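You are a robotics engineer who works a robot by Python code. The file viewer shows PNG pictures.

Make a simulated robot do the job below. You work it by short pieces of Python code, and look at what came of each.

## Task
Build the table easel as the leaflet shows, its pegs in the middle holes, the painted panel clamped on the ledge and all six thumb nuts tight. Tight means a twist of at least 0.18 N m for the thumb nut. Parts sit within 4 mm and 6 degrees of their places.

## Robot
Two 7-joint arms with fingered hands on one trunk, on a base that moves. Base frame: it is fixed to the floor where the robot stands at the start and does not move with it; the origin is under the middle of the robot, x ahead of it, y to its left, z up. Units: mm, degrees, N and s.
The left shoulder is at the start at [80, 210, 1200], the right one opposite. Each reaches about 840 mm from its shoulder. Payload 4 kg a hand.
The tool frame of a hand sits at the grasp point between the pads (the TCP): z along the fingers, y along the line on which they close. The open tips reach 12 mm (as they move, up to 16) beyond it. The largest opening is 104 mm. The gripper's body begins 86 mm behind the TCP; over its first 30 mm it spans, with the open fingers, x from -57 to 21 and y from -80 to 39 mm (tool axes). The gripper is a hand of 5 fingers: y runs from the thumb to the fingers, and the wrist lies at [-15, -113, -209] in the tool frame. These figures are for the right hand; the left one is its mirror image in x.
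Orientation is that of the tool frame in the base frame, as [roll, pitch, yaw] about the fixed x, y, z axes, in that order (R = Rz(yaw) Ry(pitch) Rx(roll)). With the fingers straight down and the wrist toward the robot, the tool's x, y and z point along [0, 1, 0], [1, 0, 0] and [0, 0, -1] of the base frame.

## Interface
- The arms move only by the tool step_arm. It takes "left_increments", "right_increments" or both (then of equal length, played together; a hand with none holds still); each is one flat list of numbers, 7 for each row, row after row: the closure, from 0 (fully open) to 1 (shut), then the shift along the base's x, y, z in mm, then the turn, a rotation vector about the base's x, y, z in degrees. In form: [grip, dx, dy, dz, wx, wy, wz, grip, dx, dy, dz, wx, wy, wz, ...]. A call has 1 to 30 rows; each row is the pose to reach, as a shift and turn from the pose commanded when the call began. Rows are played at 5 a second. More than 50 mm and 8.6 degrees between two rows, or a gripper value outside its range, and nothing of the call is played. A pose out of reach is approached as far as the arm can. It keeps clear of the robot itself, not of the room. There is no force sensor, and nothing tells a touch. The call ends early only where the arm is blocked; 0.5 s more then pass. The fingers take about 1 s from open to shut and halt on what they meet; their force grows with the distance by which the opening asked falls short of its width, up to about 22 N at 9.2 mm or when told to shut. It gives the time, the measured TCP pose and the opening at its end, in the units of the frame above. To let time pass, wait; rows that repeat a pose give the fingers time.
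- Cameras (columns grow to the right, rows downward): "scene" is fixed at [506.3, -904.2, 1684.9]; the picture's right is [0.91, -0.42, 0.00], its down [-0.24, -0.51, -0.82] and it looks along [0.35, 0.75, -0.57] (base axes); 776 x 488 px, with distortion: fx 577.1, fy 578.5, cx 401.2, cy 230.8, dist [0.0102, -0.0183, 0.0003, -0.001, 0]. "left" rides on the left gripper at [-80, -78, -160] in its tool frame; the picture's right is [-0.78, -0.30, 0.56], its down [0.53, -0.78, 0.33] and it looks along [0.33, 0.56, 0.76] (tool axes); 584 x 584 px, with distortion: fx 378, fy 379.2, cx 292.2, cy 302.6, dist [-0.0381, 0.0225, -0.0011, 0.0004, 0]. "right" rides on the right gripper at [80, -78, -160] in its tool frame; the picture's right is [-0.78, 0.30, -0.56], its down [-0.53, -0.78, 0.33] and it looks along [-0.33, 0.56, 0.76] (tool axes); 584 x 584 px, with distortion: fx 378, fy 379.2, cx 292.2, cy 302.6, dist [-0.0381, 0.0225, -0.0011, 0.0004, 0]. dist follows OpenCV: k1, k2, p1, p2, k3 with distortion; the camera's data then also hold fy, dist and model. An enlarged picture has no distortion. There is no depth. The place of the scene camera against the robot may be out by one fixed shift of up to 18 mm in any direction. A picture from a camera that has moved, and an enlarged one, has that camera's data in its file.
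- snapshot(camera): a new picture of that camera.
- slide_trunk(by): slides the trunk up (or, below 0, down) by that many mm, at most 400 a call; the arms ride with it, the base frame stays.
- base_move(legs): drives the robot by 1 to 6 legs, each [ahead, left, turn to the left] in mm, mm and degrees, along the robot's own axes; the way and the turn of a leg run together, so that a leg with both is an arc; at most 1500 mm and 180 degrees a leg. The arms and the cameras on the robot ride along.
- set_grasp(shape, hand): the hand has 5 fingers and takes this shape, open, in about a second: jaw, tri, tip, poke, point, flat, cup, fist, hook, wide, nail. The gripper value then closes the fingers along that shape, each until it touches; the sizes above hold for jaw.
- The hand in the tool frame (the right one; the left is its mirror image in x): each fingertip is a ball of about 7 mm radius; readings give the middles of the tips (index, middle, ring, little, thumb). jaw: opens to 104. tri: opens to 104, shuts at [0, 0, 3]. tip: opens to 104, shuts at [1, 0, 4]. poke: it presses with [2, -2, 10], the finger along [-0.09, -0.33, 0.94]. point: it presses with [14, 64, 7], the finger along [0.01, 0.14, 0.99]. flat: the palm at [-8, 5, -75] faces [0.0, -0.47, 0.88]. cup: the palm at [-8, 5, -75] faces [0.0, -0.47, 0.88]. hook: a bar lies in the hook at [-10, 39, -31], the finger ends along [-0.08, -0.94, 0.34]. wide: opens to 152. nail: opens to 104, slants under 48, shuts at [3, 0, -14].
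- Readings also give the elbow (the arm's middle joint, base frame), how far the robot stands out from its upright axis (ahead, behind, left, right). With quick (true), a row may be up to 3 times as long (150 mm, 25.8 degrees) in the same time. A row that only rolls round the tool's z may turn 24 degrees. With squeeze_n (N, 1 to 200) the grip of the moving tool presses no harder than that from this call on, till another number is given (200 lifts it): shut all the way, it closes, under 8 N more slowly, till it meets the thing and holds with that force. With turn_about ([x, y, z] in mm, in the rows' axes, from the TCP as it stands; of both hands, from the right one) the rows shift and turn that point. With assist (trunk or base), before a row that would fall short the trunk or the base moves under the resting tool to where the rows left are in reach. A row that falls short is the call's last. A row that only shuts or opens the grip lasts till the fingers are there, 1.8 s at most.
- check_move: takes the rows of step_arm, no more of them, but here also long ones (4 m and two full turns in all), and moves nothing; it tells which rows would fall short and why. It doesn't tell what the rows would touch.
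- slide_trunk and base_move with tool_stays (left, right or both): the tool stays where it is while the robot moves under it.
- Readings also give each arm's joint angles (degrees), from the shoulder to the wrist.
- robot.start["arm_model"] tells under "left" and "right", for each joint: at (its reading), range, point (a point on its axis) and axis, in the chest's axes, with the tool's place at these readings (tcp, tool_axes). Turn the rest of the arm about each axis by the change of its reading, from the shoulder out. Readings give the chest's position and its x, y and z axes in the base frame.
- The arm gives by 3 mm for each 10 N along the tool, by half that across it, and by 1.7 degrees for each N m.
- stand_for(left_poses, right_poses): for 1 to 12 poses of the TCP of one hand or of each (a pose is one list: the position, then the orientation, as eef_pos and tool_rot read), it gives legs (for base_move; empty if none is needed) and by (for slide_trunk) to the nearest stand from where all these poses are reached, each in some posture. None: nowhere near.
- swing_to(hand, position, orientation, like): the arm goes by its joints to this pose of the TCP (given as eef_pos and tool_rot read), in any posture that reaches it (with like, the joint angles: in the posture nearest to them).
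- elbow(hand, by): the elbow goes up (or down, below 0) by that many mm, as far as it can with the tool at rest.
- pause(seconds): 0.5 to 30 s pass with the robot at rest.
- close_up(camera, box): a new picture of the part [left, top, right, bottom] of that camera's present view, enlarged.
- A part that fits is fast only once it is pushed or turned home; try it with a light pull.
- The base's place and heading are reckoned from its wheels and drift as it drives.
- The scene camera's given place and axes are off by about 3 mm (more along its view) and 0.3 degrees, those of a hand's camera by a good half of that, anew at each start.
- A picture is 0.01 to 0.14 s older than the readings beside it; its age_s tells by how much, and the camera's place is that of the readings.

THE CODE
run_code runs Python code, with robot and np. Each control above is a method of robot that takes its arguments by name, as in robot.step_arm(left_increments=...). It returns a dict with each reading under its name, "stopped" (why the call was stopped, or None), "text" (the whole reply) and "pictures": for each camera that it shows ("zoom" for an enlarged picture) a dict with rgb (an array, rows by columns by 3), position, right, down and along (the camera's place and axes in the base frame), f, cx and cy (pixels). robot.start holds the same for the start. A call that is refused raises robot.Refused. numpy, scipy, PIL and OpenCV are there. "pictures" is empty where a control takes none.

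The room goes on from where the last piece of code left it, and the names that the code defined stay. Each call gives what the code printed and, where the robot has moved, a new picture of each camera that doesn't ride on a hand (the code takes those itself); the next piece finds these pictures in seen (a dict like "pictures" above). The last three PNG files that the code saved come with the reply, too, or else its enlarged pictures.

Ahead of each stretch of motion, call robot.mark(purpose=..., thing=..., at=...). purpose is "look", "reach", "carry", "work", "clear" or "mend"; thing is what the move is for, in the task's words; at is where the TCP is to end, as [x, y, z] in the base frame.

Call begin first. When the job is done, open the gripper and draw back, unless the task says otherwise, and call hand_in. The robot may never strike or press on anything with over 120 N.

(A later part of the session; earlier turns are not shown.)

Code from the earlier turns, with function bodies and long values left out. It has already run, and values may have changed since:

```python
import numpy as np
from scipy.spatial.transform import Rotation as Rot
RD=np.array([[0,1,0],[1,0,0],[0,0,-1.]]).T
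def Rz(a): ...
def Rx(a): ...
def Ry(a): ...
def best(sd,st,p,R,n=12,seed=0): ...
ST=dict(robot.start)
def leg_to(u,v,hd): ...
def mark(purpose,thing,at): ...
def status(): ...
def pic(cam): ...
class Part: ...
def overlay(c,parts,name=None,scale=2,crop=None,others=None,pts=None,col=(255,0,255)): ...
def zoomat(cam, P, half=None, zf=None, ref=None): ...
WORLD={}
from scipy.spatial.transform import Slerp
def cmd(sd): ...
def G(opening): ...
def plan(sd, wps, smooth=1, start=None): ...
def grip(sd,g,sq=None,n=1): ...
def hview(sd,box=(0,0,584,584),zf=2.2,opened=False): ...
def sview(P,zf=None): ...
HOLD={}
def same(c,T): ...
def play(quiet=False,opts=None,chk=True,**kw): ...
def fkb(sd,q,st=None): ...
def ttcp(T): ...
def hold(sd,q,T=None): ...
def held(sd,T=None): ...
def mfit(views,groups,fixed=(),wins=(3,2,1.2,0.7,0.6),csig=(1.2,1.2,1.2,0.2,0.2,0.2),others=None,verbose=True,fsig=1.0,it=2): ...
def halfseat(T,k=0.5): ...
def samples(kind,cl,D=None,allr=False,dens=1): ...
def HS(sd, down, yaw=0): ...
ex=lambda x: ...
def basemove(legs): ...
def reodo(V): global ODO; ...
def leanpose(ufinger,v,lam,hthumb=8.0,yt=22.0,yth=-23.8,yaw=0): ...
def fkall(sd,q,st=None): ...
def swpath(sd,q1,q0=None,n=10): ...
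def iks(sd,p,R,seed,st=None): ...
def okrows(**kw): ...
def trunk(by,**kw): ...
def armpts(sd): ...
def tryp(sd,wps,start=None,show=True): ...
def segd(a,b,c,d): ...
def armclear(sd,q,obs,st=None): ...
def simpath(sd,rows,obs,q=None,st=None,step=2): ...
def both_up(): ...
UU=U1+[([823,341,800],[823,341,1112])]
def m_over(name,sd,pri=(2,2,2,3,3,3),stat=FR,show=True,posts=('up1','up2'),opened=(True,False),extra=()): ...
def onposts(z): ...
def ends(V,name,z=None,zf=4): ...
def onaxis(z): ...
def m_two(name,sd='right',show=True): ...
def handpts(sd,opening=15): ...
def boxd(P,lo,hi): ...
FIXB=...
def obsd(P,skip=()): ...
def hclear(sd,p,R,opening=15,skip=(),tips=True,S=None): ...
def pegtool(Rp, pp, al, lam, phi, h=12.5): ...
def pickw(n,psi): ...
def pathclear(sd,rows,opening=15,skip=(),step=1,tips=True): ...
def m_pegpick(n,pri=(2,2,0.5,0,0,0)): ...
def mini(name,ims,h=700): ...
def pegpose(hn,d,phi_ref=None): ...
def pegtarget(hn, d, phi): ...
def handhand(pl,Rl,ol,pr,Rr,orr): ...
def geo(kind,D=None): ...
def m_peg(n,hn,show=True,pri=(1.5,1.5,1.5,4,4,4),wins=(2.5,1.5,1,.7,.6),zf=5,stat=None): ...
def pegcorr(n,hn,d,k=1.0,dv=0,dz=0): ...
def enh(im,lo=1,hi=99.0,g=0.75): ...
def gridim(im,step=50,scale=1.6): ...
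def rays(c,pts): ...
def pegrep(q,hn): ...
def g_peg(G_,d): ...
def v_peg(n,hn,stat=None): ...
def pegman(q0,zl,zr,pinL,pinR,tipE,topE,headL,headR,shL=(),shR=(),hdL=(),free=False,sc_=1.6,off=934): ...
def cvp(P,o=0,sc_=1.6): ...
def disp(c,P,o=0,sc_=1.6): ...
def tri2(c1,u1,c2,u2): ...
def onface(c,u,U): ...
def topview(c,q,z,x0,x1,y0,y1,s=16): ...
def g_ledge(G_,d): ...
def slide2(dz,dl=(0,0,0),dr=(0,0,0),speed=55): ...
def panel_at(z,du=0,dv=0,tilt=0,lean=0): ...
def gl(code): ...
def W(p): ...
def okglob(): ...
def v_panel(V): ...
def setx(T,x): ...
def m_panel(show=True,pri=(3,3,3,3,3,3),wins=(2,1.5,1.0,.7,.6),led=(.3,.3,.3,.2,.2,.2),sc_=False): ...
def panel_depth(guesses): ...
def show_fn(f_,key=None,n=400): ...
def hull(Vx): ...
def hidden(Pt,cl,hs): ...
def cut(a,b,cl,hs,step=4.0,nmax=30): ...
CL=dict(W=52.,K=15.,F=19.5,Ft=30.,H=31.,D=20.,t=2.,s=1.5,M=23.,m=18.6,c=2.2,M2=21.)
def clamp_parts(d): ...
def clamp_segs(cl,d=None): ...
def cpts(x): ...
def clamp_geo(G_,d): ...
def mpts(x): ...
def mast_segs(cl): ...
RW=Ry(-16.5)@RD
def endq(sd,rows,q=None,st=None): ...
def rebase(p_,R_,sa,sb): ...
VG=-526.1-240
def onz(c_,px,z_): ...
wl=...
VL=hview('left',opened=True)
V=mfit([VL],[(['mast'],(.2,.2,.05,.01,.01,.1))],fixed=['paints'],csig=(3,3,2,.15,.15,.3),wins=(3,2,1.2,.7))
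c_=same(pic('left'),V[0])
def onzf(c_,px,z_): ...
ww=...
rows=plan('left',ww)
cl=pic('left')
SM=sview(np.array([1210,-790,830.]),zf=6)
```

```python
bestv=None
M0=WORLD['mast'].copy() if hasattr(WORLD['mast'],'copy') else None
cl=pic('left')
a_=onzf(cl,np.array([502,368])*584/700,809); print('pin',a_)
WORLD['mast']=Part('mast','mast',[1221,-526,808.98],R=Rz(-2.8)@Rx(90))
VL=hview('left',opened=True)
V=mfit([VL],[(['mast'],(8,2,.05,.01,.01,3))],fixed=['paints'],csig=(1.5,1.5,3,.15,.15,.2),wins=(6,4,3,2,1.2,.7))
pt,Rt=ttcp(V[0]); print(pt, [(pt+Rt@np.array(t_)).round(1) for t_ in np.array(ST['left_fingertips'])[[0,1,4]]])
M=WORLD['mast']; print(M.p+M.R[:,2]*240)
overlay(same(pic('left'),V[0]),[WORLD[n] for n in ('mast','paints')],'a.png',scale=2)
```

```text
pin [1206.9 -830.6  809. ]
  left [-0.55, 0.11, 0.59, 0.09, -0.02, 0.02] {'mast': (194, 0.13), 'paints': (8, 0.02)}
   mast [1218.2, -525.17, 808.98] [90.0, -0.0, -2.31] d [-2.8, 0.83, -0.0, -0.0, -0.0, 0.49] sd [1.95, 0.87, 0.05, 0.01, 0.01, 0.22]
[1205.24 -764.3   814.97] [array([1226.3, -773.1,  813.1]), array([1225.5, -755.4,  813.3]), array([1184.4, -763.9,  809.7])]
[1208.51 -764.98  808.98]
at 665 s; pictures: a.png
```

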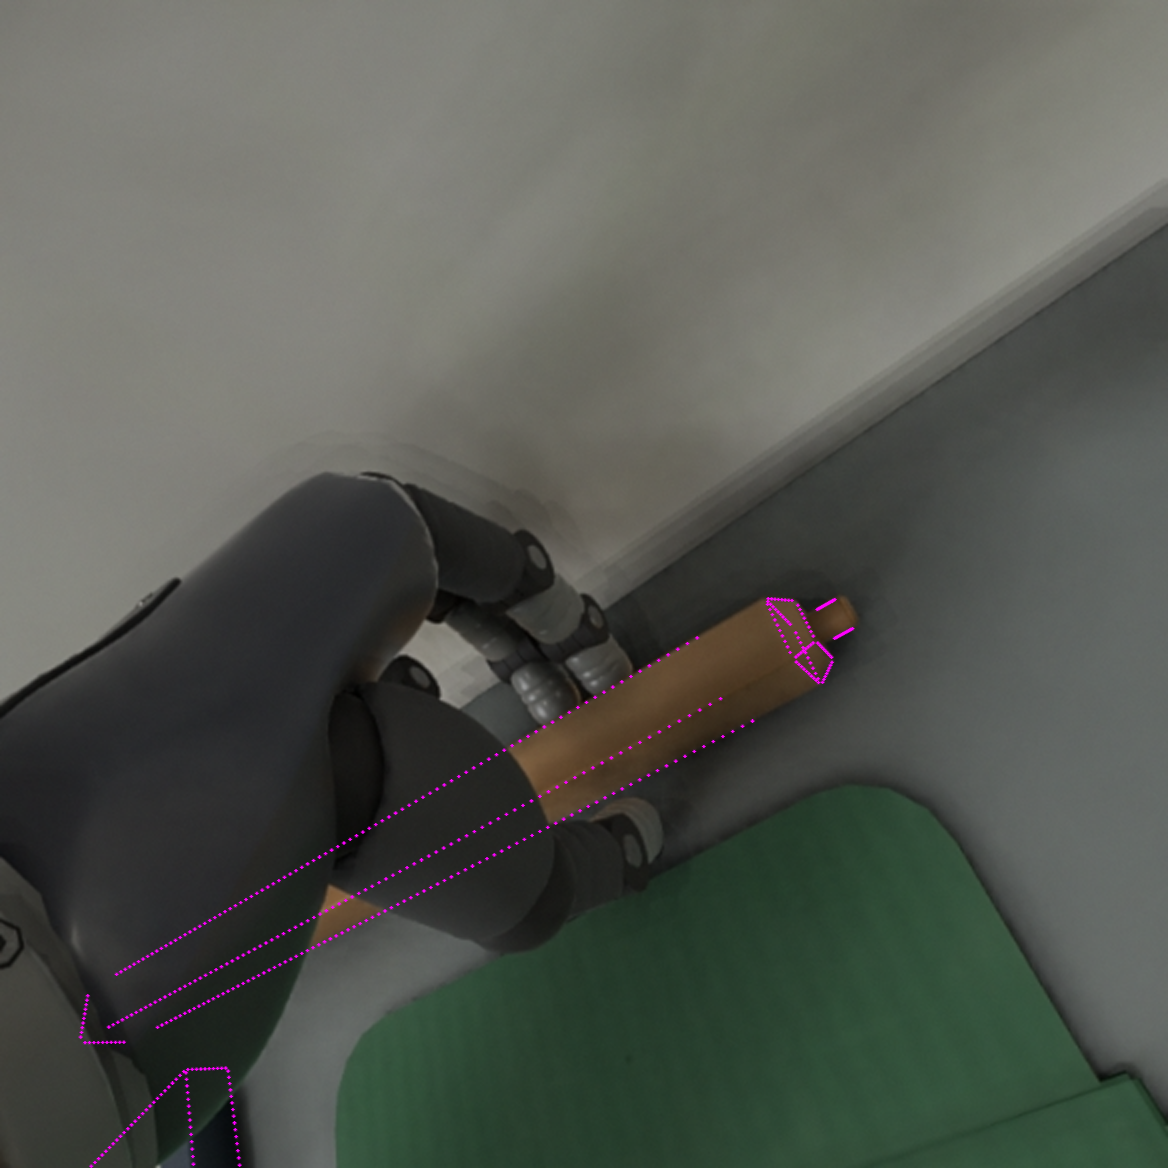

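```python
RF=Rz(90)@Rx(-90)@RD; print(RF.round(2))
def elbow_of(sd,q,st): 
    return fkb(sd,q,st)
print(fkb('left',np.array(ST['left_joint angles'],float)))
for st in ([450,-100,0,1400],[450,-100,0,1460],[400,-100,0,1350],[350,-50,0,1300],[400,37,0,1400],[420,-50,15,1400],[420,-50,-15,1400]):
    st=np.array(st,float)
    for z_ in (1180,1075):
        sol=best('left',st,np.array([822,260.7,z_]),RF,n=14)
        print(st,z_,[(round(m),q.round().astype(int).tolist()) for m,q in sol[:1]], [np.round(fkb('left',q,st)[2]).tolist() for m,q in sol[:1]])
```

```text
[[-0.  0.  1.]
 [ 0.  1. -0.]
 [-1.  0. -0.]]
(array([1205.96, -764.39,  819.25]), array([[-0.  ,  1.  ,  0.09],
       [ 1.  ,  0.  , -0.  ],
       [-0.  ,  0.09, -1.  ]]), array([[ 625.47, -473.42, 1288.6 ],
       [ 625.59, -473.42, 1218.6 ],
       [ 698.16, -496.5 , 1170.58],
       [ 865.67, -533.54, 1047.84],
       [ 927.12, -610.06, 1047.95],
       [1073.48, -748.66, 1016.89],
       [1120.57, -748.8 ,  965.14]]))
[ 450. -100.    0. 1400.] 1180 [(24, [39, -40, -6, 123, 18, 8, 68])] [[[527.0, 109.0, 1470.0], [527.0, 109.0, 1401.0], [483.0, 72.0, 1332.0], [365.0, -22.0, 1184.0], [445.0, 34.0, 1191.0], [613.0, 147.0, 1165.0], [669.0, 189.0, 1165.0]]]
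[ 450. -100.    0. 1400.] 1075 [(31, [26, -35, -1, 100, 27, 27, 66])] [[[527.0, 109.0, 1470.0], [527.0, 109.0, 1401.0], [481.0, 87.0, 1327.0], [358.0, 28.0, 1166.0], [445.0, 68.0, 1144.0], [613.0, 147.0, 1060.0], [669.0, 189.0, 1060.0]]]
[ 450. -100.    0. 1460.] 1180 [(28, [31, -38, -3, 110, 24, 19, 66])] [[[527.0, 109.0, 1530.0], [527.0, 109.0, 1461.0], [480.0, 80.0, 1389.0], [357.0, 6.0, 1235.0], [442.0, 53.0, 1226.0], [613.0, 147.0, 1165.0], [669.0, 189.0, 1165.0]]]
[ 450. -100.    0. 1460.] 1075 [(36, [22, -30, 1, 86, 25, 36, 70])] [[[527.0, 109.0, 1530.0], [527.0, 109.0, 1461.0], [486.0, 92.0, 1382.0], [372.0, 47.0, 1210.0], [456.0, 82.0, 1173.0], [613.0, 147.0, 1060.0], [669.0, 189.0, 1060.0]]]
[ 400. -100.    0. 1350.] 1180 [(20, [33, -27, -11, 127, 121, 17, -38])] [[[477.0, 109.0, 1420.0], [477.0, 109.0, 1351.0], [443.0, 87.0, 1270.0], [346.0, 29.0, 1092.0], [429.0, 67.0, 1129.0], [613.0, 147.0, 1165.0], [669.0, 189.0, 1165.0]]]
[ 400. -100.    0. 1350.] 1075 [(37, [38, -29, -12, 107, 39, 15, 46])] [[[477.0, 109.0, 1420.0], [477.0, 109.0, 1351.0], [443.0, 82.0, 1272.0], [346.0, 13.0, 1097.0], [433.0, 58.0, 1099.0], [613.0, 147.0, 1060.0], [669.0, 189.0, 1060.0]]]
[ 350.  -50.    0. 1300.] 1180 [(20, [18, -11, -20, 127, 118, 44, -41])] [[[427.0, 159.0, 1370.0], [427.0, 159.0, 1301.0], [412.0, 154.0, 1212.0], [356.0, 142.0, 1009.0], [432.0, 145.0, 1071.0], [613.0, 147.0, 1165.0], [669.0, 189.0, 1165.0]]]
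[ 350.  -50.    0. 1300.] 1075 [(35, [-41, -21, 26, 112, 101, 53, -3])] [[[427.0, 159.0, 1370.0], [427.0, 159.0, 1300.0], [403.0, 180.0, 1217.0], [327.0, 234.0, 1027.0], [417.0, 205.0, 1051.0], [613.0, 147.0, 1060.0], [669.0, 189.0, 1060.0]]]
[ 400.   37.    0. 1400.] 1180 [(32, [-55, -23, 13, 115, 96, 80, -3])] [[[477.0, 246.0, 1470.0], [477.0, 246.0, 1400.0], [457.0, 275.0, 1318.0], [397.0, 354.0, 1132.0], [465.0, 287.0, 1156.0], [613.0, 147.0, 1165.0], [669.0, 189.0, 1165.0]]]
[ 400.   37.    0. 1400.] 1075 [(42, [1, -24, -22, 94, 70, 60, 21])] [[[477.0, 246.0, 1470.0], [477.0, 246.0, 1400.0], [441.0, 245.0, 1318.0], [340.0, 250.0, 1133.0], [432.0, 218.0, 1122.0], [613.0, 147.0, 1060.0], [669.0, 189.0, 1060.0]]]
[ 420.  -50.   15. 1400.] 1180 [(33, [-57, -23, 23, 114, 101, 58, -3])] [[[441.0, 172.0, 1470.0], [441.0, 172.0, 1400.0], [414.0, 196.0, 1318.0], [335.0, 257.0, 1132.0], [422.0, 220.0, 1156.0], [613.0, 147.0, 1165.0], [669.0, 189.0, 1165.0]]]
[ 420.  -50.   15. 1400.] 1075 [(45, [-50, -21, 16, 93, 85, 57, 20])] [[[441.0, 172.0, 1470.0], [441.0, 172.0, 1400.0], [414.0, 190.0, 1316.0], [335.0, 239.0, 1127.0], [427.0, 207.0, 1119.0], [613.0, 147.0, 1060.0], [669.0, 189.0, 1060.0]]]
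[ 420.  -50.  -15. 1400.] 1180 [(19, [30, -47, 0, 124, -117, -26, -151])] [[[549.0, 132.0, 1470.0], [549.0, 132.0, 1401.0], [486.0, 115.0, 1339.0], [325.0, 73.0, 1209.0], [420.0, 98.0, 1208.0], [613.0, 147.0, 1165.0], [669.0, 189.0, 1165.0]]]
[ 420.  -50.  -15. 1400.] 1075 [(26, [15, -40, 3, 102, -123, -43, -136])] [[[549.0, 132.0, 1470.0], [549.0, 132.0, 1400.0], [491.0, 132.0, 1332.0], [340.0, 131.0, 1184.0], [434.0, 136.0, 1157.0], [613.0, 147.0, 1060.0], [669.0, 189.0, 1060.0]]]
at 665 s; pictures: none, as the robot has not moved
```

```python
def mastclear(rows,gz=240,skip=('mast',),droop=0):
    out=[]
    for p_,R_,g_ in rows:
        P_=np.array([p_+R_@[s_,0,3.5] for s_ in np.linspace(-(310-gz),gz-9,16)])
        d_=obsd(P_,skip=skip); out.append((round(float(min(d_[k].min() for k in d_))-10),min(d_,key=lambda k:d_[k].min())) if isinstance(d_,dict) else d_)
    return out
print(type(obsd(np.array([[900,0,900.]]))))
p0=np.array([1203.2,VG,812.]); R0=Rz(-2)@Ry(-3.5)@RD
for yw,tp in ((20,[960,-740,1115]),(45,[975,-680,1115]),(60,[985,-640,1115]),(78.6,[989,-556,1115])):
    Rv=Rz(yw)@Rx(-90)@RD
    Rm=Slerp([0,1],Rot.from_matrix([Ry(-16)@RD,Rv]))(0.45).as_matrix()
    wl=[(np.array([1194,VG,835.]),Ry(-10)@RD,1,50,25),(np.array([1140,VG,872.]),Ry(-16)@RD,1,130,25),(np.array([995,VG,950.]),Ry(-16)@RD,1,190,30),(np.array([965,(VG+tp[1])/2,1060.]),Rm,1,160,38),(np.array(tp,float),Rv,1,160,38)]
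    rows=plan('left',wl,start=(p0,R0,1.0))
    print('yaw',yw,len(rows)); simpath('left',rows,UU,step=5); print(endq('left',rows)[1:])
print(mastclear(rows)); print(pathclear('left',rows,opening=18,skip=('mast',)))
```

```text
<class 'dict'>
yaw 20 23
0 [1201.0, -766.0, 816.0] q [-6, 57, -51, 34, 8, -53, 56] e 0.0 elb [865.0, -531.0, 1046.0] clear 685
5 [1130.0, -766.0, 877.0] q [4, 45, -59, 70, -10, -72, 67] e 0.0 elb [832.0, -485.0, 1001.0] clear 663
10 [991.0, -764.0, 966.0] q [4, 38, -61, 104, -15, -98, 68] e 0.0 elb [802.0, -477.0, 975.0] clear 658
15 [965.0, -753.0, 1062.0] q [16, 25, -54, 126, -10, -84, 78] e 0.0 elb [741.0, -449.0, 942.0] clear 634
20 [961.0, -743.0, 1103.0] q [29, -4, -51, 130, -1, -44, 79] e 0.0 elb [591.0, -468.0, 920.0] clear 684
22 [960.0, -740.0, 1115.0] q [30, -10, -49, 129, 5, -33, 78] e 0.0 elb [560.0, -479.0, 925.0] clear 689
(np.float64(16.57212524921124), np.float64(1.124034596446682e-12))
yaw 45 23
0 [1201.0, -766.0, 817.0] q [-6, 57, -51, 34, 8, -53, 56] e 0.0 elb [865.0, -531.0, 1046.0] clear 685
5 [1126.0, -766.0, 879.0] q [4, 45, -59, 71, -10, -72, 67] e 0.0 elb [831.0, -484.0, 1000.0] clear 663
10 [990.0, -758.0, 970.0] q [5, 36, -62, 106, -18, -99, 69] e 0.0 elb [798.0, -474.0, 972.0] clear 655
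15 [966.0, -721.0, 1063.0] q [18, 20, -64, 129, -30, -86, 86] e 0.0 elb [717.0, -445.0, 934.0] clear 634
20 [973.0, -689.0, 1103.0] q [32, -13, -62, 131, -48, -44, 108] e 0.0 elb [546.0, -484.0, 929.0] clear 690
22 [975.0, -680.0, 1115.0] q [34, -19, -62, 130, -56, -35, 122] e 0.0 elb [521.0, -498.0, 938.0] clear 691
(np.float64(15.366420640183776), np.float64(8.041592873277779e-13))
yaw 60 24
0 [1201.0, -766.0, 816.0] q [-6, 57, -51, 34, 8, -53, 56] e 0.0 elb [865.0, -531.0, 1046.0] clear 685
5 [1129.0, -766.0, 878.0] q [4, 45, -59, 70, -10, -72, 67] e 0.0 elb [832.0, -484.0, 1000.0] clear 663
10 [991.0, -757.0, 966.0] q [5, 37, -63, 105, -18, -99, 69] e 0.0 elb [799.0, -475.0, 973.0] clear 656
15 [966.0, -705.0, 1056.0] q [17, 20, -68, 127, -39, -92, 87] e 0.0 elb [722.0, -445.0, 935.0] clear 633
20 [978.0, -661.0, 1096.0] q [33, -10, -70, 129, -65, -57, 115] e 0.0 elb [564.0, -478.0, 924.0] clear 689
23 [985.0, -640.0, 1115.0] q [35, -13, -69, 127, -77, -53, 139] e 0.0 elb [550.0, -486.0, 928.0] clear 690
(np.float64(15.777305102051272), np.float64(8.15474611314085e-13))
yaw 78.6 25
0 [1201.0, -766.0, 816.0] q [-6, 57, -51, 34, 8, -53, 56] e 0.0 elb [865.0, -531.0, 1046.0] clear 685
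5 [1129.0, -766.0, 878.0] q [4, 45, -59, 70, -10, -72, 67] e 0.0 elb [832.0, -484.0, 1000.0] clear 663
10 [991.0, -752.0, 965.0] q [5, 36, -64, 105, -20, -100, 69] e 0.0 elb [798.0, -473.0, 972.0] clear 654
15 [968.0, -671.0, 1050.0] q [24, 17, -75, 128, -48, -93, 86] e 0.0 elb [701.0, -437.0, 930.0] clear 629
20 [978.0, -602.0, 1091.0] q [39, -19, -71, 130, -79, -56, 115] e 0.0 elb [526.0, -505.0, 937.0] clear 691
24 [989.0, -556.0, 1115.0] q [46, -16, -74, 126, -89, -61, 144] e 0.0 elb [543.0, -506.0, 931.0] clear 691
(np.float64(15.32291334414009), np.float64(1.7802996566561211e-07))
[(3, 'table'), (9, 'mailer'), (11, 'paints'), (20, 'paints'), (34, 'paints'), (50, 'paints'), (64, 'clamp'), (53, 'clamp'), (62, 'clamp'), (81, 'clamp'), (87, 'clamp'), (89, 'clamp'), (92, 'clamp'), (81, 'wshelf'), (67, 'wshelf'), (58, 'wshelf'), (55, 'wshelf'), (52, 'wshelf'), (50, 'wshelf'), (51, 'wshelf'), (46, 'clamp'), (39, 'clamp'), (36, 'clamp'), (39, 'clamp'), (38, 'clamp')]
[(0.5, 'mailer'), (8.7, 'mailer'), (17.6, 'mailer'), (30.2, 'mailer'), (43.8, 'mailer'), (54.6, 'wshelf'), (61.5, 'wshelf'), (69.0, 'wshelf'), (66.6, 'wshelf'), (67.3, 'wshelf'), (68.7, 'wshelf'), (67.8, 'wshelf'), (64.7, 'wshelf'), (62.9, 'wshelf'), (66.1, 'wshelf'), (68.0, 'wshelf'), (68.6, 'wshelf'), (66.0, 'wshelf'), (61.3, 'wshelf'), (57.2, 'wshelf'), (54.0, 'wshelf'), (51.5, 'wshelf'), (49.7, 'wshelf'), (48.0, 'wshelf'), (47.1, 'wshelf')]
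at 665 s; pictures: none, as the robot has not moved
```

```python
halfseat(V[0],0.8)
p0=np.array([1204.0,VG+1.2,812.6]); R0=Rz(-2)@Ry(-4)@RD
play(left=plan('left',[(p0,R0,G(27),15,8)]))
grip('left',1.0,16)
VL=hview('left')
WORLD['mast']=Part('mast','mast',[1214,-525.2,808.98],R=Rz(-2.6)@Rx(90))
V=mfit([VL],[(['mast'],(8,2,.5,.3,.3,3),np.array([1204,-765,809.]))],fixed=['paints'],csig=(1.5,1.5,3,.15,.15,.2),wins=(4,3,2,1.2,.7))
hold('left',WORLD['mast'],V[0])
overlay(same(pic('left'),V[0]),[WORLD[n] for n in ('mast','paints')],'a.png',scale=1.5)
```

```text
left at [1202.8, -764.6, 814.7] off [-1.2, 0.3, 2.1] [-0.21, -0.39, 0.06] open 27.8 q [-6, 57, -51, 34, 8, -52, 55] t 665.6
left at [1202.4, -765.0, 814.9] off [-1.6, -0.1, 2.3] [-0.31, -0.19, 0.06] open 10.0 q [-6, 58, -50, 33, 8, -52, 55] t 666.7
  tips [[-9.2, 11.3, 5.6], [9.0, 12.4, 4.0], [25.4, -6.4, -57.1], [36.1, -8.3, -63.6], [-0.2, -15.9, 2.9]]
  left [0.38, 0.02, 1.32, 0.06, 0.02, -0.02] {'mast': (226, 0.11), 'paints': (7, 0.02)}
   mast [1216.82, -525.86, 808.94] [89.98, -0.24, -3.98] d [-2.98, -0.35, 0.06, -0.04, -0.24, -1.38] sd [1.6, 0.91, 0.47, 0.28, 0.25, 0.25]
  in hand [239.62, 5.42, 3.61] [-90.0, -3.8, 92.1] tcp [1203.0, -765.1, 812.7] cmd off [-1.0, -0.2, 0.1]
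at 667 s; pictures: scene, a.png
```

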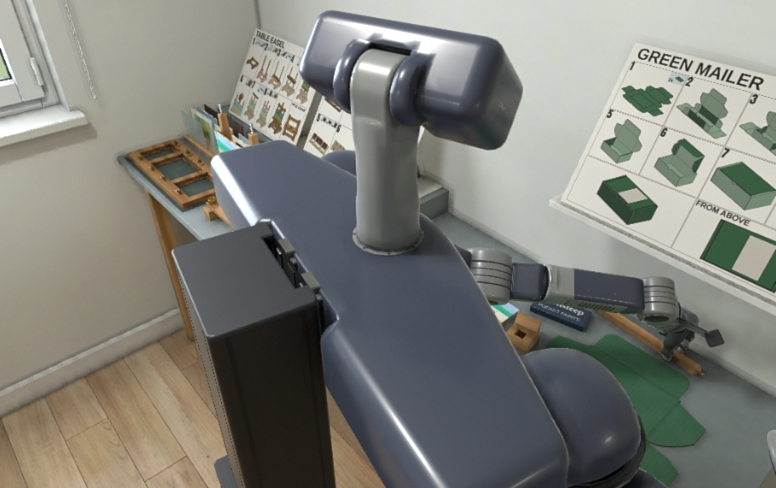

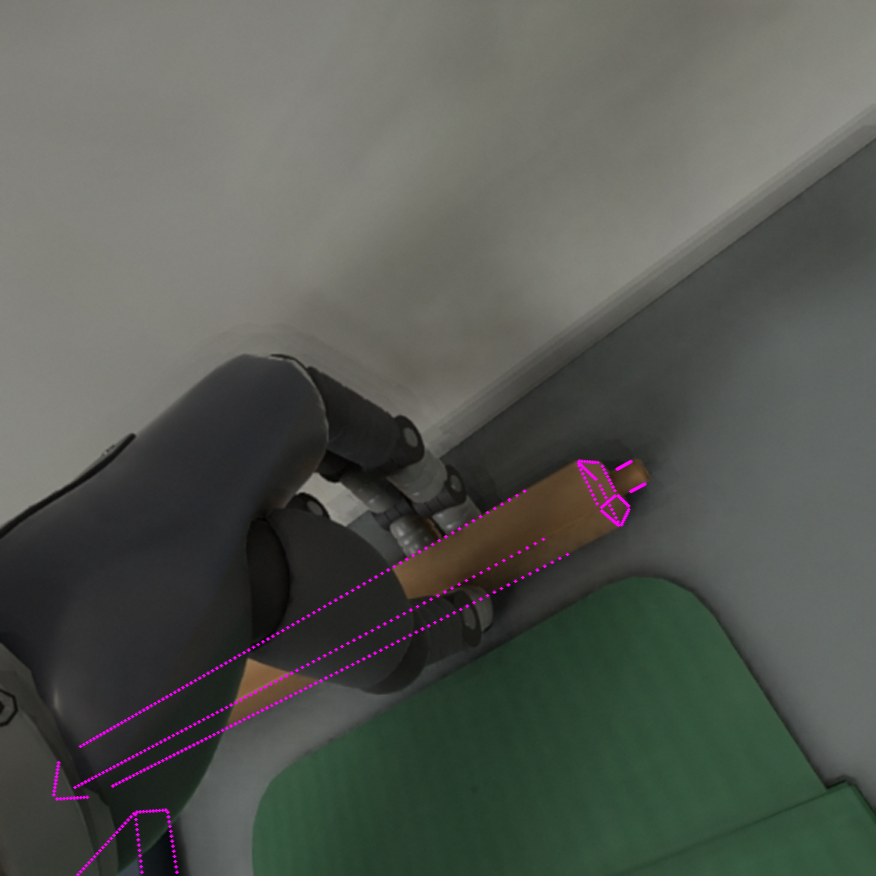

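```python
mark('carry','mast',[822,260.7,1075])
play(left=plan('left',[(np.array([1200,VG+1,824.]),Rz(-2)@Ry(-6)@RD,1,40,20),(np.array([1190,VG+1,842.]),Rz(-1)@Ry(-11)@RD,1,60,25)]))
print(ST['left_fingertips'])
held('left'); M=WORLD['mast']
VL=hview('left')
V=mfit([VL],[(['mast'],(3,3,3,5,5,5),cmd('left')[0])],fixed=['paints'],csig=(1.,1.,1,.1,.1,.1),wins=(5,4,3,2,1.2,.7))
hold('left',WORLD['mast'],V[0])
SM=sview(np.array([1200,-680,830.]),zf=3.5)
overlay(same(pic('left'),V[0]),[WORLD[n] for n in ('mast','paints')],'a.png',scale=1.5); overlay(SM,[WORLD['mast']],'b.png',scale=1.5)
```

```text
left at [1189.6, -765.3, 842.1] off [-0.4, -0.2, 0.1] [-0.3, -0.09, 0.06] open 9.5 q [-1, 52, -54, 49, -2, -58, 62] t 668.2
[[-9.2, 11.3, 5.6], [9.0, 12.4, 4.0], [25.4, -5.0, -65.4], [36.7, -5.1, -69.8], [0.0, -15.3, 3.6]]
  left [-0.61, -0.2, 0.81, 0.02, -0.06, -0.0] {'mast': (216, 0.04), 'paints': (21, 0.05)}
   mast [1199.54, -525.66, 826.63] [87.28, -7.81, -2.6] d [-0.47, 0.43, -0.09, -3.08, -0.48, 0.06] sd [0.7, 0.76, 0.98, 0.75, 0.45, 0.49]
  in hand [239.67, 3.26, 14.75] [-92.8, -3.4, 91.6] tcp [1189.3, -765.1, 841.6] cmd off [-0.7, -0.0, -0.4]
at 668 s; pictures: scene, a.png, b.png
```

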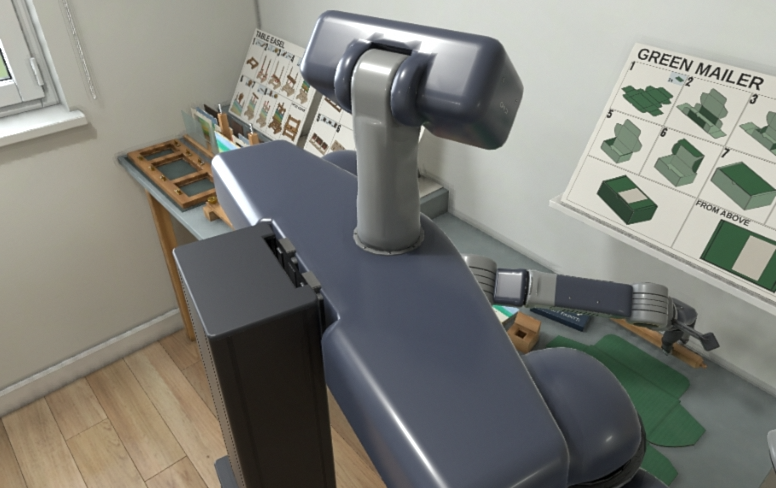

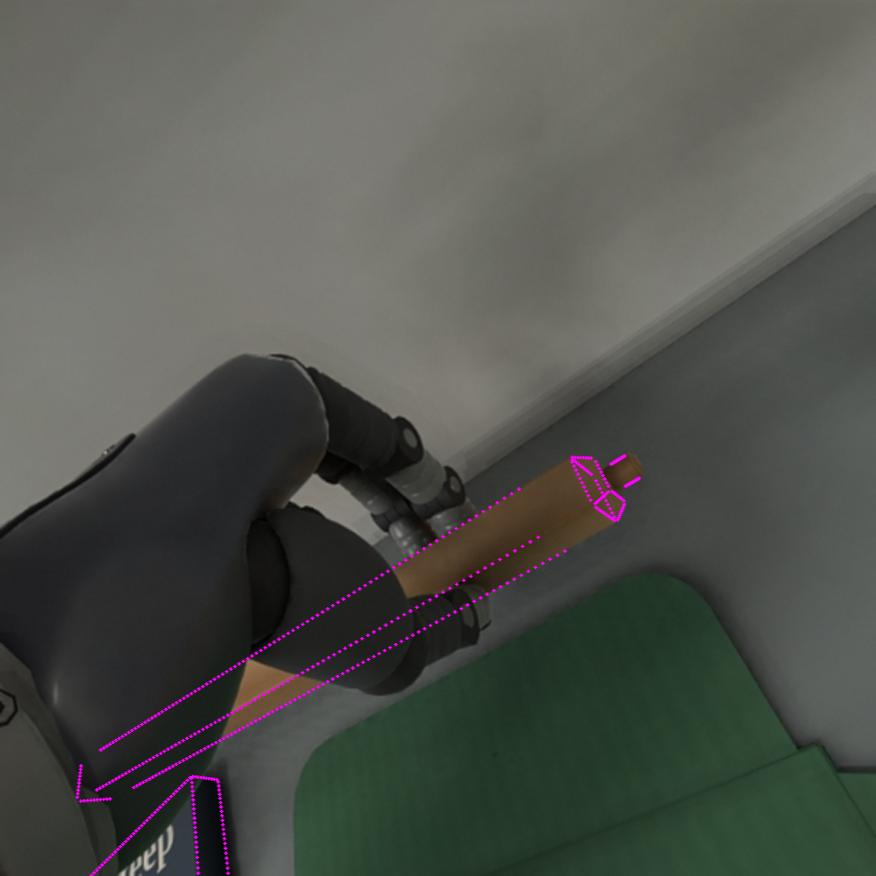

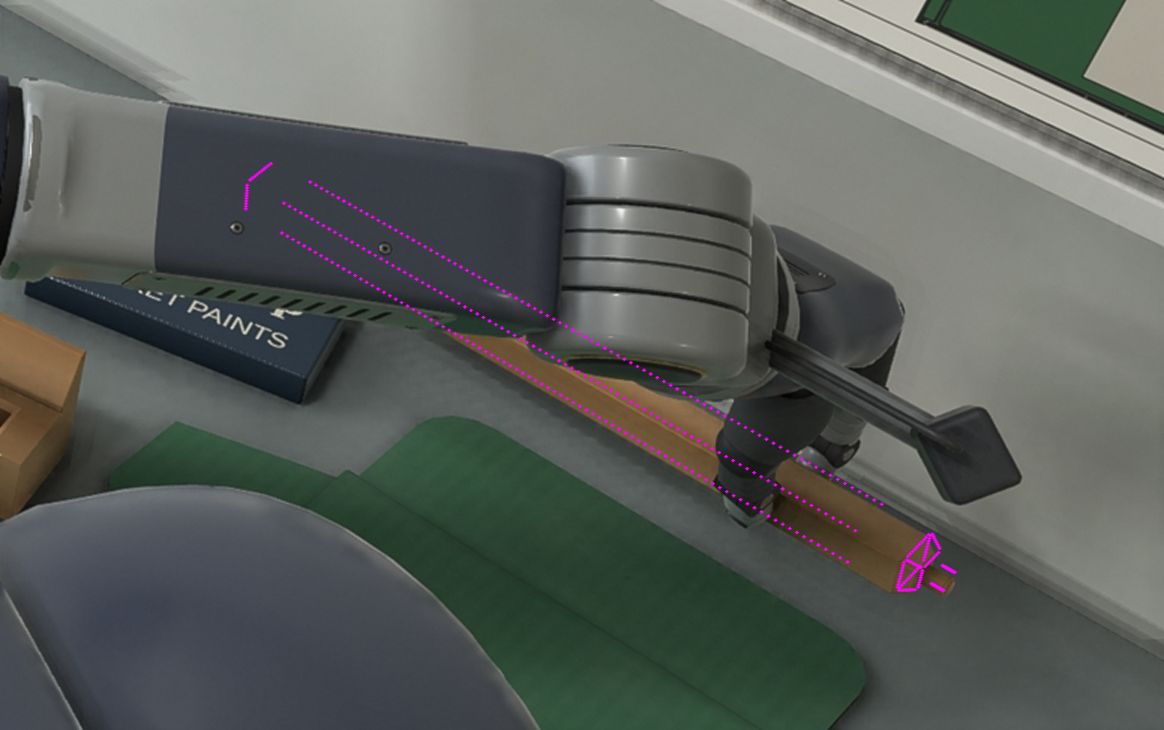

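```python
Rv=Rz(78.6)@Rx(-90)@RD
Rm=Slerp([0,1],Rot.from_matrix([Ry(-17)@RD,Rv]))(0.42).as_matrix()
wl=[(np.array([1172,VG,872.]),Ry(-17)@RD,1,100,25),(np.array([1110,VG,912.]),Ry(-17)@RD,1,170,25),(np.array([992,VG+5,975.]),Ry(-17)@RD,1,200,30),(np.array([962,-670,1075.]),Rm,1,170,40),(np.array([980,-560,1128.]),Rv,1,160,40)]
rows=tryp('left',wl); print(pathclear('left',rows,opening=18,skip=('mast',))); print(mastclear(rows))
for p_,R_,g_ in rows[:8]: print((p_+R_@[15,-113,-209]).round(),end=' ')
play(left=rows); status(); print(ST['left_fingertips'])
cl=pic('left'); cr=pic('right'); mini('a.png',[cl['rgb'],cr['rgb']],h=700)
```

```text
22 every row is in reach
[(32.0, 'mailer'), (35.8, 'wshelf'), (39.4, 'wshelf'), (41.2, 'wshelf'), (45.3, 'wshelf'), (53.8, 'wshelf'), (46.0, 'wshelf'), (57.2, 'wshelf'), (59.1, 'wshelf'), (56.0, 'wshelf'), (57.0, 'wshelf'), (62.0, 'wshelf'), (65.2, 'wshelf'), (68.1, 'wshelf'), (65.3, 'wshelf'), (62.6, 'wshelf'), (60.8, 'wshelf'), (59.6, 'wshelf'), (58.5, 'wshelf'), (57.5, 'wshelf'), (57.0, 'wshelf'), (56.1, 'wshelf')]
[(23, 'paints'), (39, 'paints'), (56, 'paints'), (74, 'paints'), (78, 'clamp'), (75, 'clamp'), (89, 'clamp'), (108, 'clamp'), (110, 'clamp'), (96, 'wshelf'), (77, 'wshelf'), (64, 'wshelf'), (59, 'wshelf'), (59, 'wshelf'), (57, 'wshelf'), (57, 'wshelf'), (59, 'wshelf'), (60, 'wshelf'), (56, 'clamp'), (52, 'clamp'), (53, 'clamp'), (54, 'clamp')]
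[1029. -748. 1029.] [1009. -750. 1037.] [ 984. -751. 1051.] [ 956. -751. 1069.] [ 925. -750. 1087.] [ 891. -749. 1106.] [ 856. -748. 1124.] [ 825. -743. 1140.] left at [980.2, -560.2, 1128.4] off [0.2, -0.2, 0.4] [0.11, -0.17, 0.56] open 9.0 q [55, 8, -100, 127, -79, -88, 144] t 673.1
left [ 980.16 -560.23 1128.4 ] rot [-74.09 -61.4   61.07] open 9.0 tri q [55, 8, -100, 127, -79, -88, 144] elb [644.0, -424.0, 922.0]
right [  783.78 -1145.45   997.4 ] rot [ -0.09   0.06 -73.74] open 33.2 tri q [88, 98, -97, 123, 56, -86, 101] elb [473.0, -1173.0, 1264.0]
stand [ 508.3  -662.73  -11.44 1219.  ] t 673.1
[[-8.0, 11.4, 4.4], [9.0, 12.4, 4.0], [24.8, -3.7, -65.8], [36.7, -5.1, -69.8], [1.2, -14.9, 2.5]]
at 673 s; pictures: scene, a.png
```

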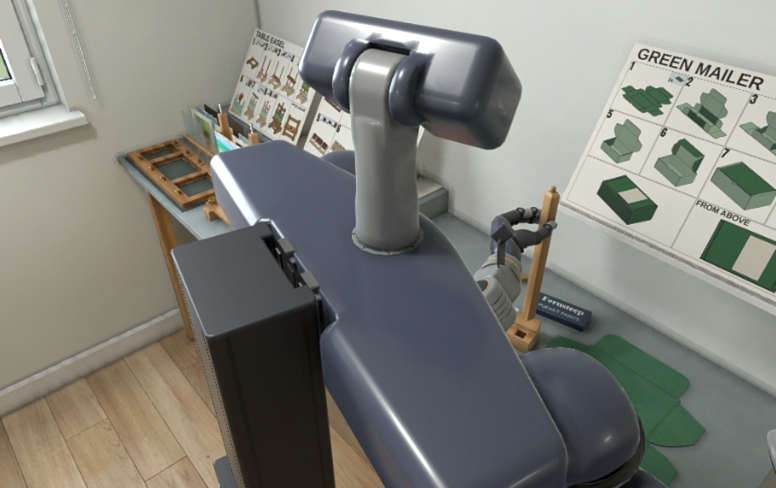

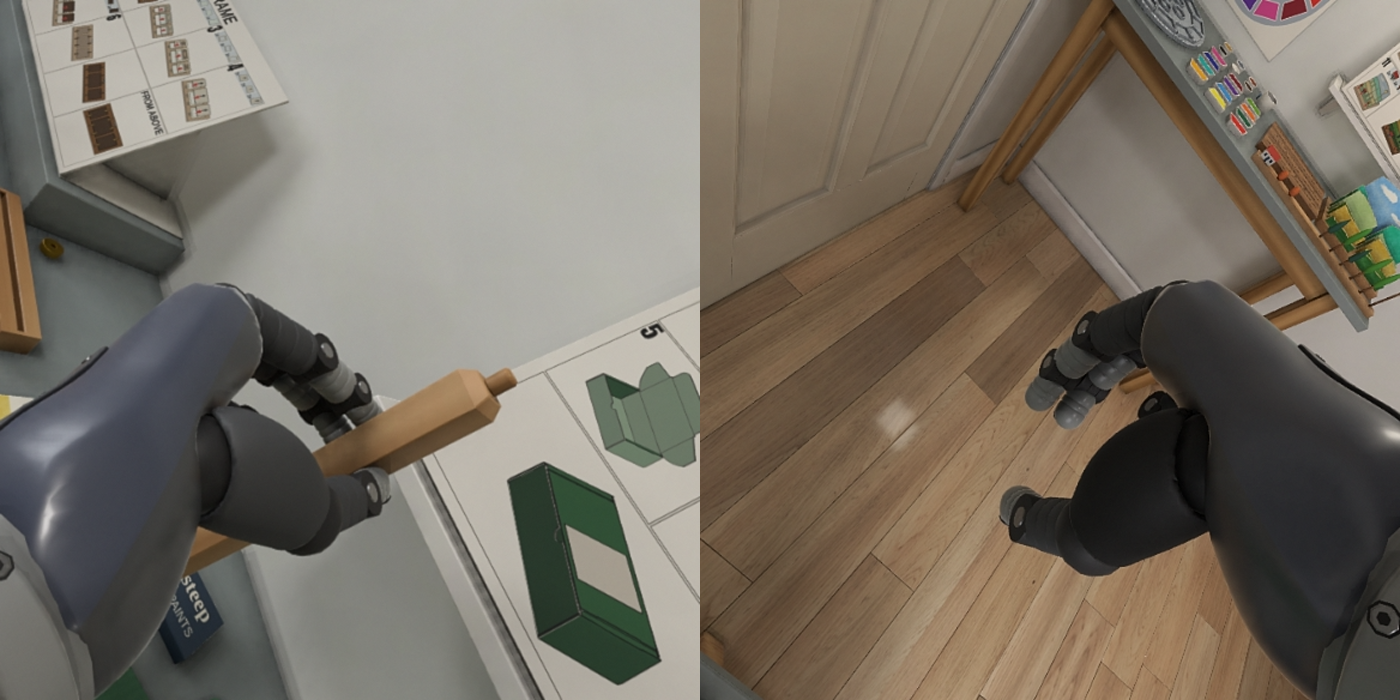

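```python
held('left')
VL=hview('left'); SM=sview(np.array([985,-560,1030.]),zf=2.5)
V=mfit([VL,[SM]],[(['mast'],(3,3,3,5,5,5),cmd('left')[0])],csig=(2,2,2,.1,.1,.1),wins=(8,5,4,3,2,1.2,.7))
hold('left',WORLD['mast'],V[0])
overlay(same(pic('left'),V[0]),[WORLD['mast']],'a.png',scale=1.2); overlay(SM,[WORLD['mast']],'b.png',scale=1.5)
mark('carry','mast',[822,260.7,1075])
trunk(100)
lg=leg_to(420,-330,0); print(lg)
basemove([lg]); status()
```

```text
left [-2.65, 3.2, -1.45, -0.02, -0.02, 0.0] {'mast': (228, 0.24)}
  scene [0.0, 0.0, 0.0, 0.0, 0.0, 0.0] {'mast': (93, 0.43)}
   mast [1026.99, -542.97, 896.96] [-8.31, -7.12, 72.56] d [2.68, 2.94, 4.56, 3.71, -6.94, -3.1] sd [1.31, 0.81, 0.92, 0.15, 0.22, 0.43]
  in hand [233.1, 21.82, 42.69] [-99.1, -6.4, 96.9] tcp [980.5, -557.2, 1129.9] cmd off [0.5, 2.8, 1.9]
left at [982.2, -560.3, 1227.5] off [2.2, -0.3, -0.5] [0.27, -0.14, 0.56] open 9.4 q [57, 9, -101, 127, -78, -89, 145] t 674.8
right at [784.6, -1145.5, 1097.1] off [-1.6, -2.5, -2.9] [0.03, -0.1, -0.47] open 33.2 q [88, 98, -97, 123, 56, -86, 101] t 674.8
chest 1219.0 -> 1320.9
[-121.32019785807493, 322.83273730824806, 11.439033866517317]
left at [867.4, -139.6, 1226.8] off [3.5, -0.6, -1.2] [0.2, -0.01, 0.36] open 9.4 q [57, 10, -102, 128, -78, -89, 145] t 677.6
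right at [790.0, -751.1, 1098.9] off [3.0, -2.5, -1.1] [-0.0, -0.0, -0.37] open 33.2 q [88, 98, -97, 123, 56, -86, 101] t 677.6
stand [ 421.26 -331.47   -0.24 1319.4 ]
left [ 867.4  -139.63 1226.8 ] rot [-69.07 -69.5   69.25] open 9.4 tri q [57, 10, -102, 128, -78, -89, 145] elb [514.0, -65.0, 1024.0]
right [ 789.98 -751.06 1098.9 ] rot [ -0.    -0.   -62.34] open 33.2 tri q [88, 98, -97, 123, 56, -86, 101] elb [488.0, -839.0, 1364.0]
stand [ 421.26 -331.47   -0.24 1319.4 ] t 677.6
at 678 s; pictures: scene, a.png, b.png
```

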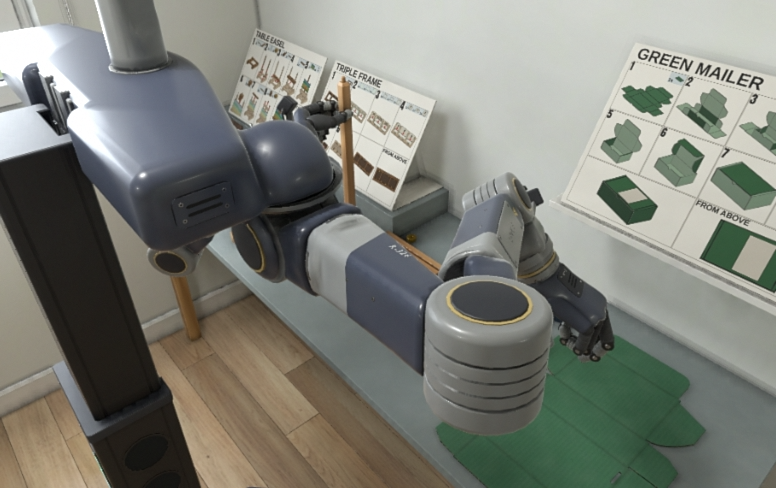

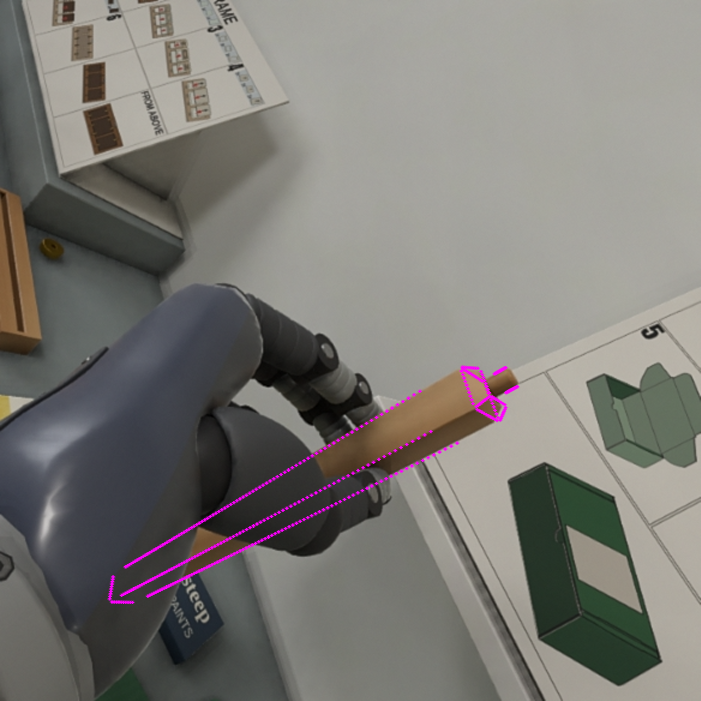

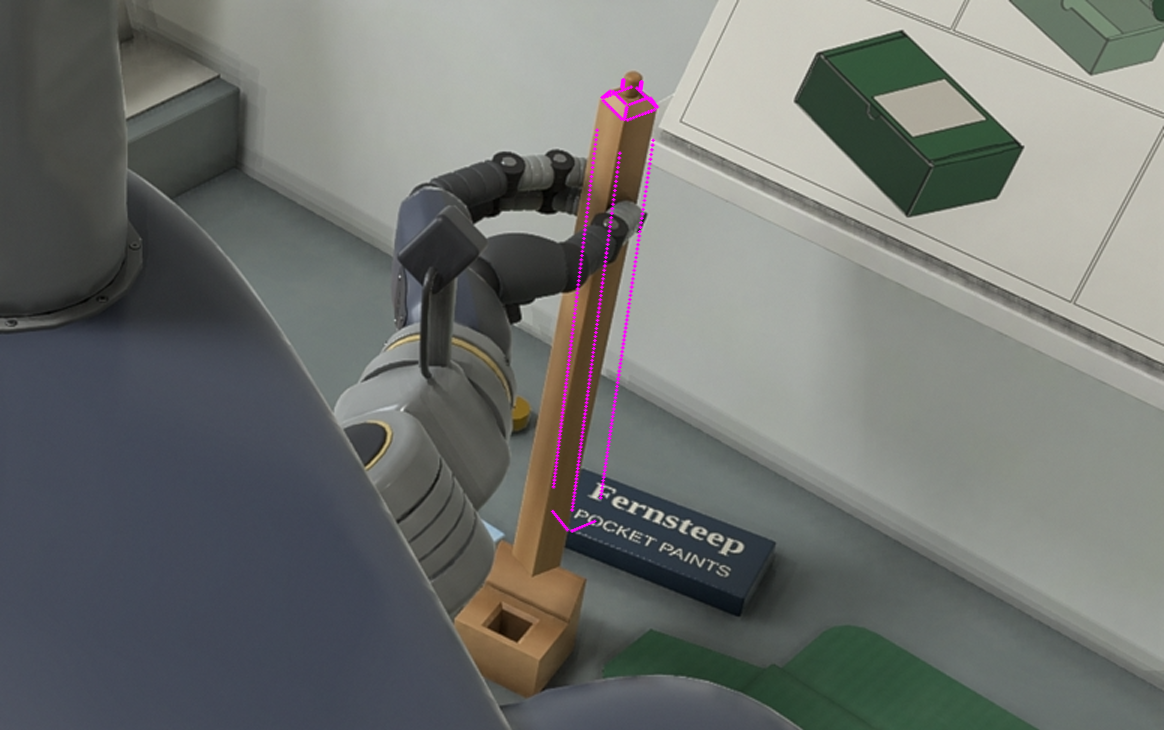

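```python
HOLD['left']=('mast','mast',np.array([239.6,3.,8.]),Rot.from_euler('xyz',[-91,-1,91],degrees=True).as_matrix()); held('left')
C=WORLD['clamp']
RC=Rz(11.15)@RD
pgc=C.p+C.R@[-8.6,0,16]+[0,0,3.5]+RC[:,1]*1.5; print(pgc)
wr=[(np.array([930,-600,980.]),Rz(-15)@RD,G(60),230,40),(pgc+[0,0,75],RC,G(72),150,40)]
rr=tryp('right',wr); simpath('right',rr,UU,step=3); print(pathclear('right',rr,opening=72))
mark('reach','clamp block',pgc)
play(right=rr)
VR=hview('right',opened=True)
overlay(pic('right'),[WORLD[n] for n in ('clamp','paints','cards','nut5')],'a.png',scale=2)
```

```text
[1005.68 -534.92  819.27]
12 every row is in reach
0 [798.0, -737.0, 1091.0] q [85, 97, -99, 123, 54, -84, 101] e 0.0 elb [502.0, -841.0, 1357.0] clear 819
3 [866.0, -666.0, 1034.0] q [71, 89, -108, 115, 43, -72, 93] e 0.0 elb [578.0, -833.0, 1322.0] clear 805
6 [933.0, -598.0, 976.0] q [57, 83, -113, 101, 38, -56, 80] e 0.0 elb [643.0, -805.0, 1290.0] clear 769
9 [982.0, -555.0, 921.0] q [47, 78, -117, 84, 42, -38, 65] e 0.0 elb [686.0, -771.0, 1268.0] clear 753
11 [1006.0, -535.0, 894.0] q [40, 77, -120, 74, 49, -29, 55] e 0.0 elb [711.0, -747.0, 1262.0] clear 739
[(199.9, 'wshelf'), (170.6, 'wshelf'), (142.6, 'wshelf'), (117.9, 'wshelf'), (98.9, 'wshelf'), (88.2, 'wshelf'), (82.8, 'wshelf'), (79.3, 'wshelf'), (77.5, 'clamp'), (55.9, 'clamp'), (38.5, 'clamp'), (33.3, 'clamp')]
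right at [1008.2, -538.2, 891.5] off [2.5, -3.3, -2.8] [0.22, -0.06, -0.49] open 72.3 q [41, 77, -120, 74, 48, -29, 56] t 680.5
at 680 s; pictures: scene, a.png
```

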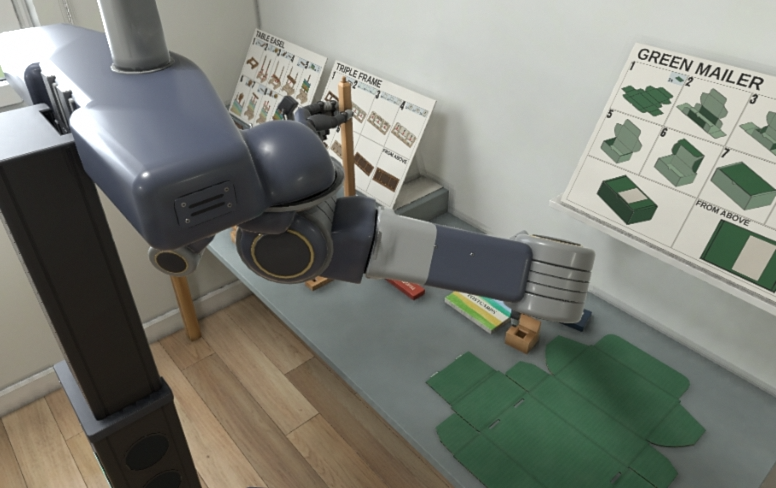

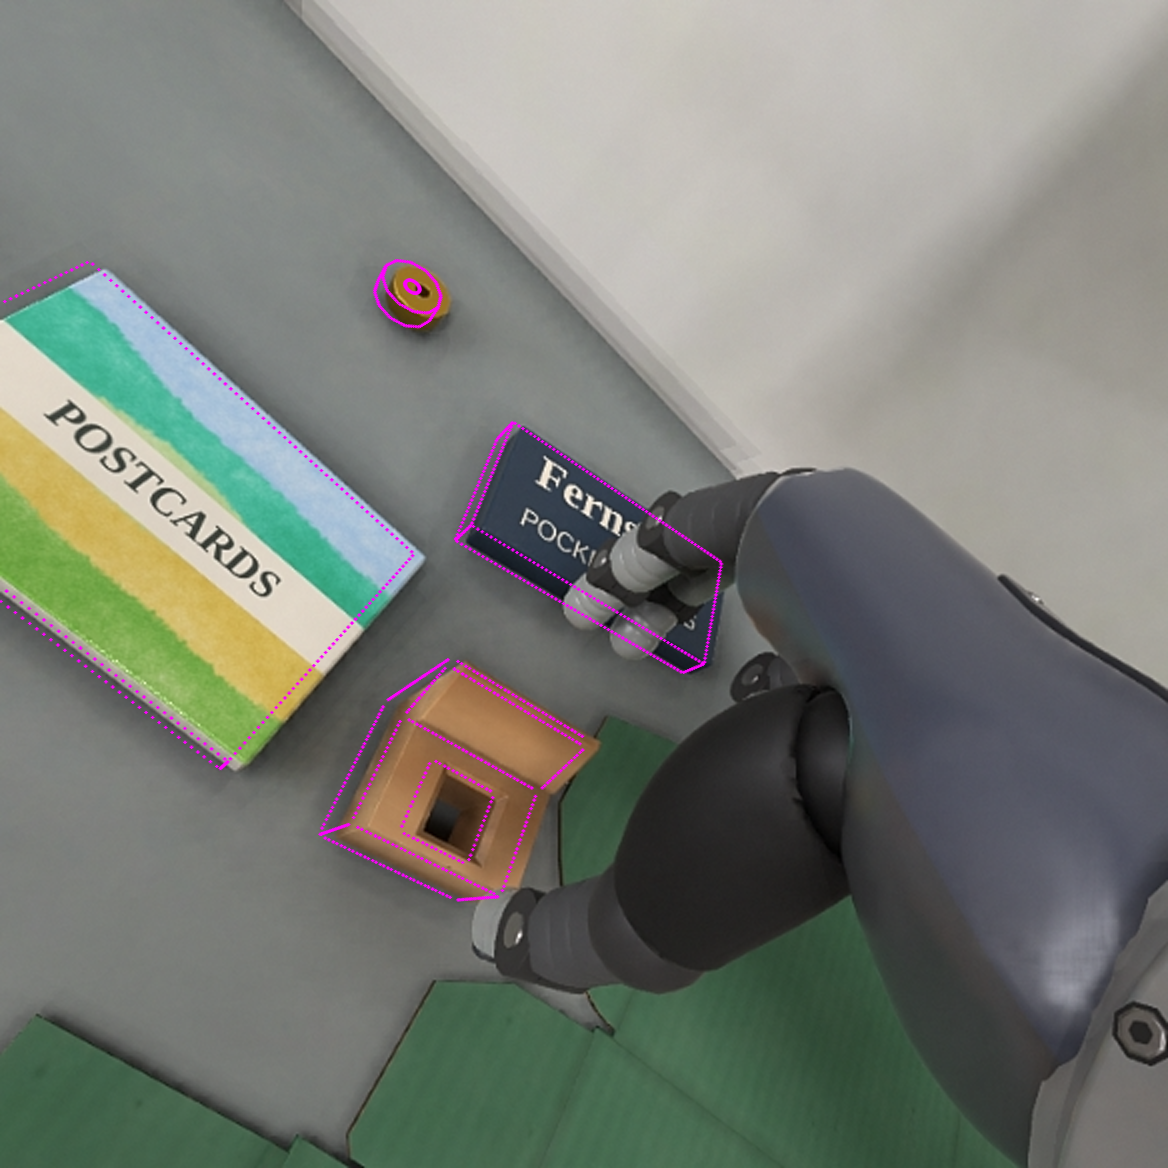

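```python
for n in ('clamp','paints','cards','nut5'): WORLD[n]=Part(n,WORLD[n].kind,WORLD[n].p+[-1.8,1.2,0],R=WORLD[n].R)
SC1=sview(np.array([1000,-480,815.]),zf=5); SC2=sview(np.array([995,-536,825.]),zf=10)
VR=setx(hview('right',opened=True),[6,-3,0,0,0,0])
V=mfit([VR,[SC1,SC2]],[(['clamp'],(2,2,.1,.01,.01,1)),(['cards'],(2,2,.1,.01,.01,1)),(['paints'],(2,2,.1,.01,.01,1)),(['nut5'],(2,2,.1,.01,.01,10))],csig=(10,10,2,.1,.1,.5),wins=(5,3,2,1.2,.7))
c1=same(zoomat('right',WORLD['clamp'].p,half=70),V[0])
overlay(c1,[WORLD['clamp']],'a.png',scale=2); overlay(SC2,[WORLD['clamp']],'b.png',scale=1.5)
print(CL)
```

```text
right [6.44, -2.42, 0.61, 0.0, 0.03, 0.27] {'cards': (206, 0.05), 'paints': (251, 0.13), 'nut5': (188, 0.07), 'clamp': (625, 0.14)}
  scene [0.0, 0.0, 0.0, 0.0, 0.0, 0.0] {'clamp': (363, 0.17), 'cards': (165, 0.14), 'paints': (33, 0.15)}
   clamp [993.92, -535.89, 831.67] [-180.0, 0.0, -168.72] d [-0.05, -0.21, -0.1, 0.0, -0.0, 0.1] sd [0.09, 0.06, 0.08, 0.01, 0.01, 0.08]
   cards [1018.8, -407.39, 800.2] [-0.0, -0.0, -0.04] d [0.32, -0.48, 0.16, -0.0, -0.0, -0.28] sd [0.1, 0.07, 0.08, 0.01, 0.01, 0.06]
   paints [1136.18, -536.43, 800.11] [-0.0, -0.0, 15.07] d [-0.26, -0.16, -0.04, -0.0, -0.0, -0.29] sd [0.14, 0.15, 0.09, 0.01, 0.01, 0.1]
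   nut5 [1164.42, -402.15, 799.95] [-0.0, -0.0, 7.21] d [0.15, -0.68, -0.01, -0.0, -0.0, -2.79] sd [0.21, 0.18, 0.1, 0.01, 0.01, 1.75]
{'W': np.float64(51.79486929973426), 'K': np.float64(15.988721624581464), 'F': np.float64(19.36301031807414), 'Ft': np.float64(33.599830556630856), 'H': np.float64(32.00965553600137), 'D': np.float64(22.719427979895986), 't': np.float64(2.714680184791078), 's': 1.5, 'M': np.float64(23.647691843145648), 'm': 18.6, 'c': 2.2, 'M2': 21.0}
at 680 s; pictures: a.png, b.png
```

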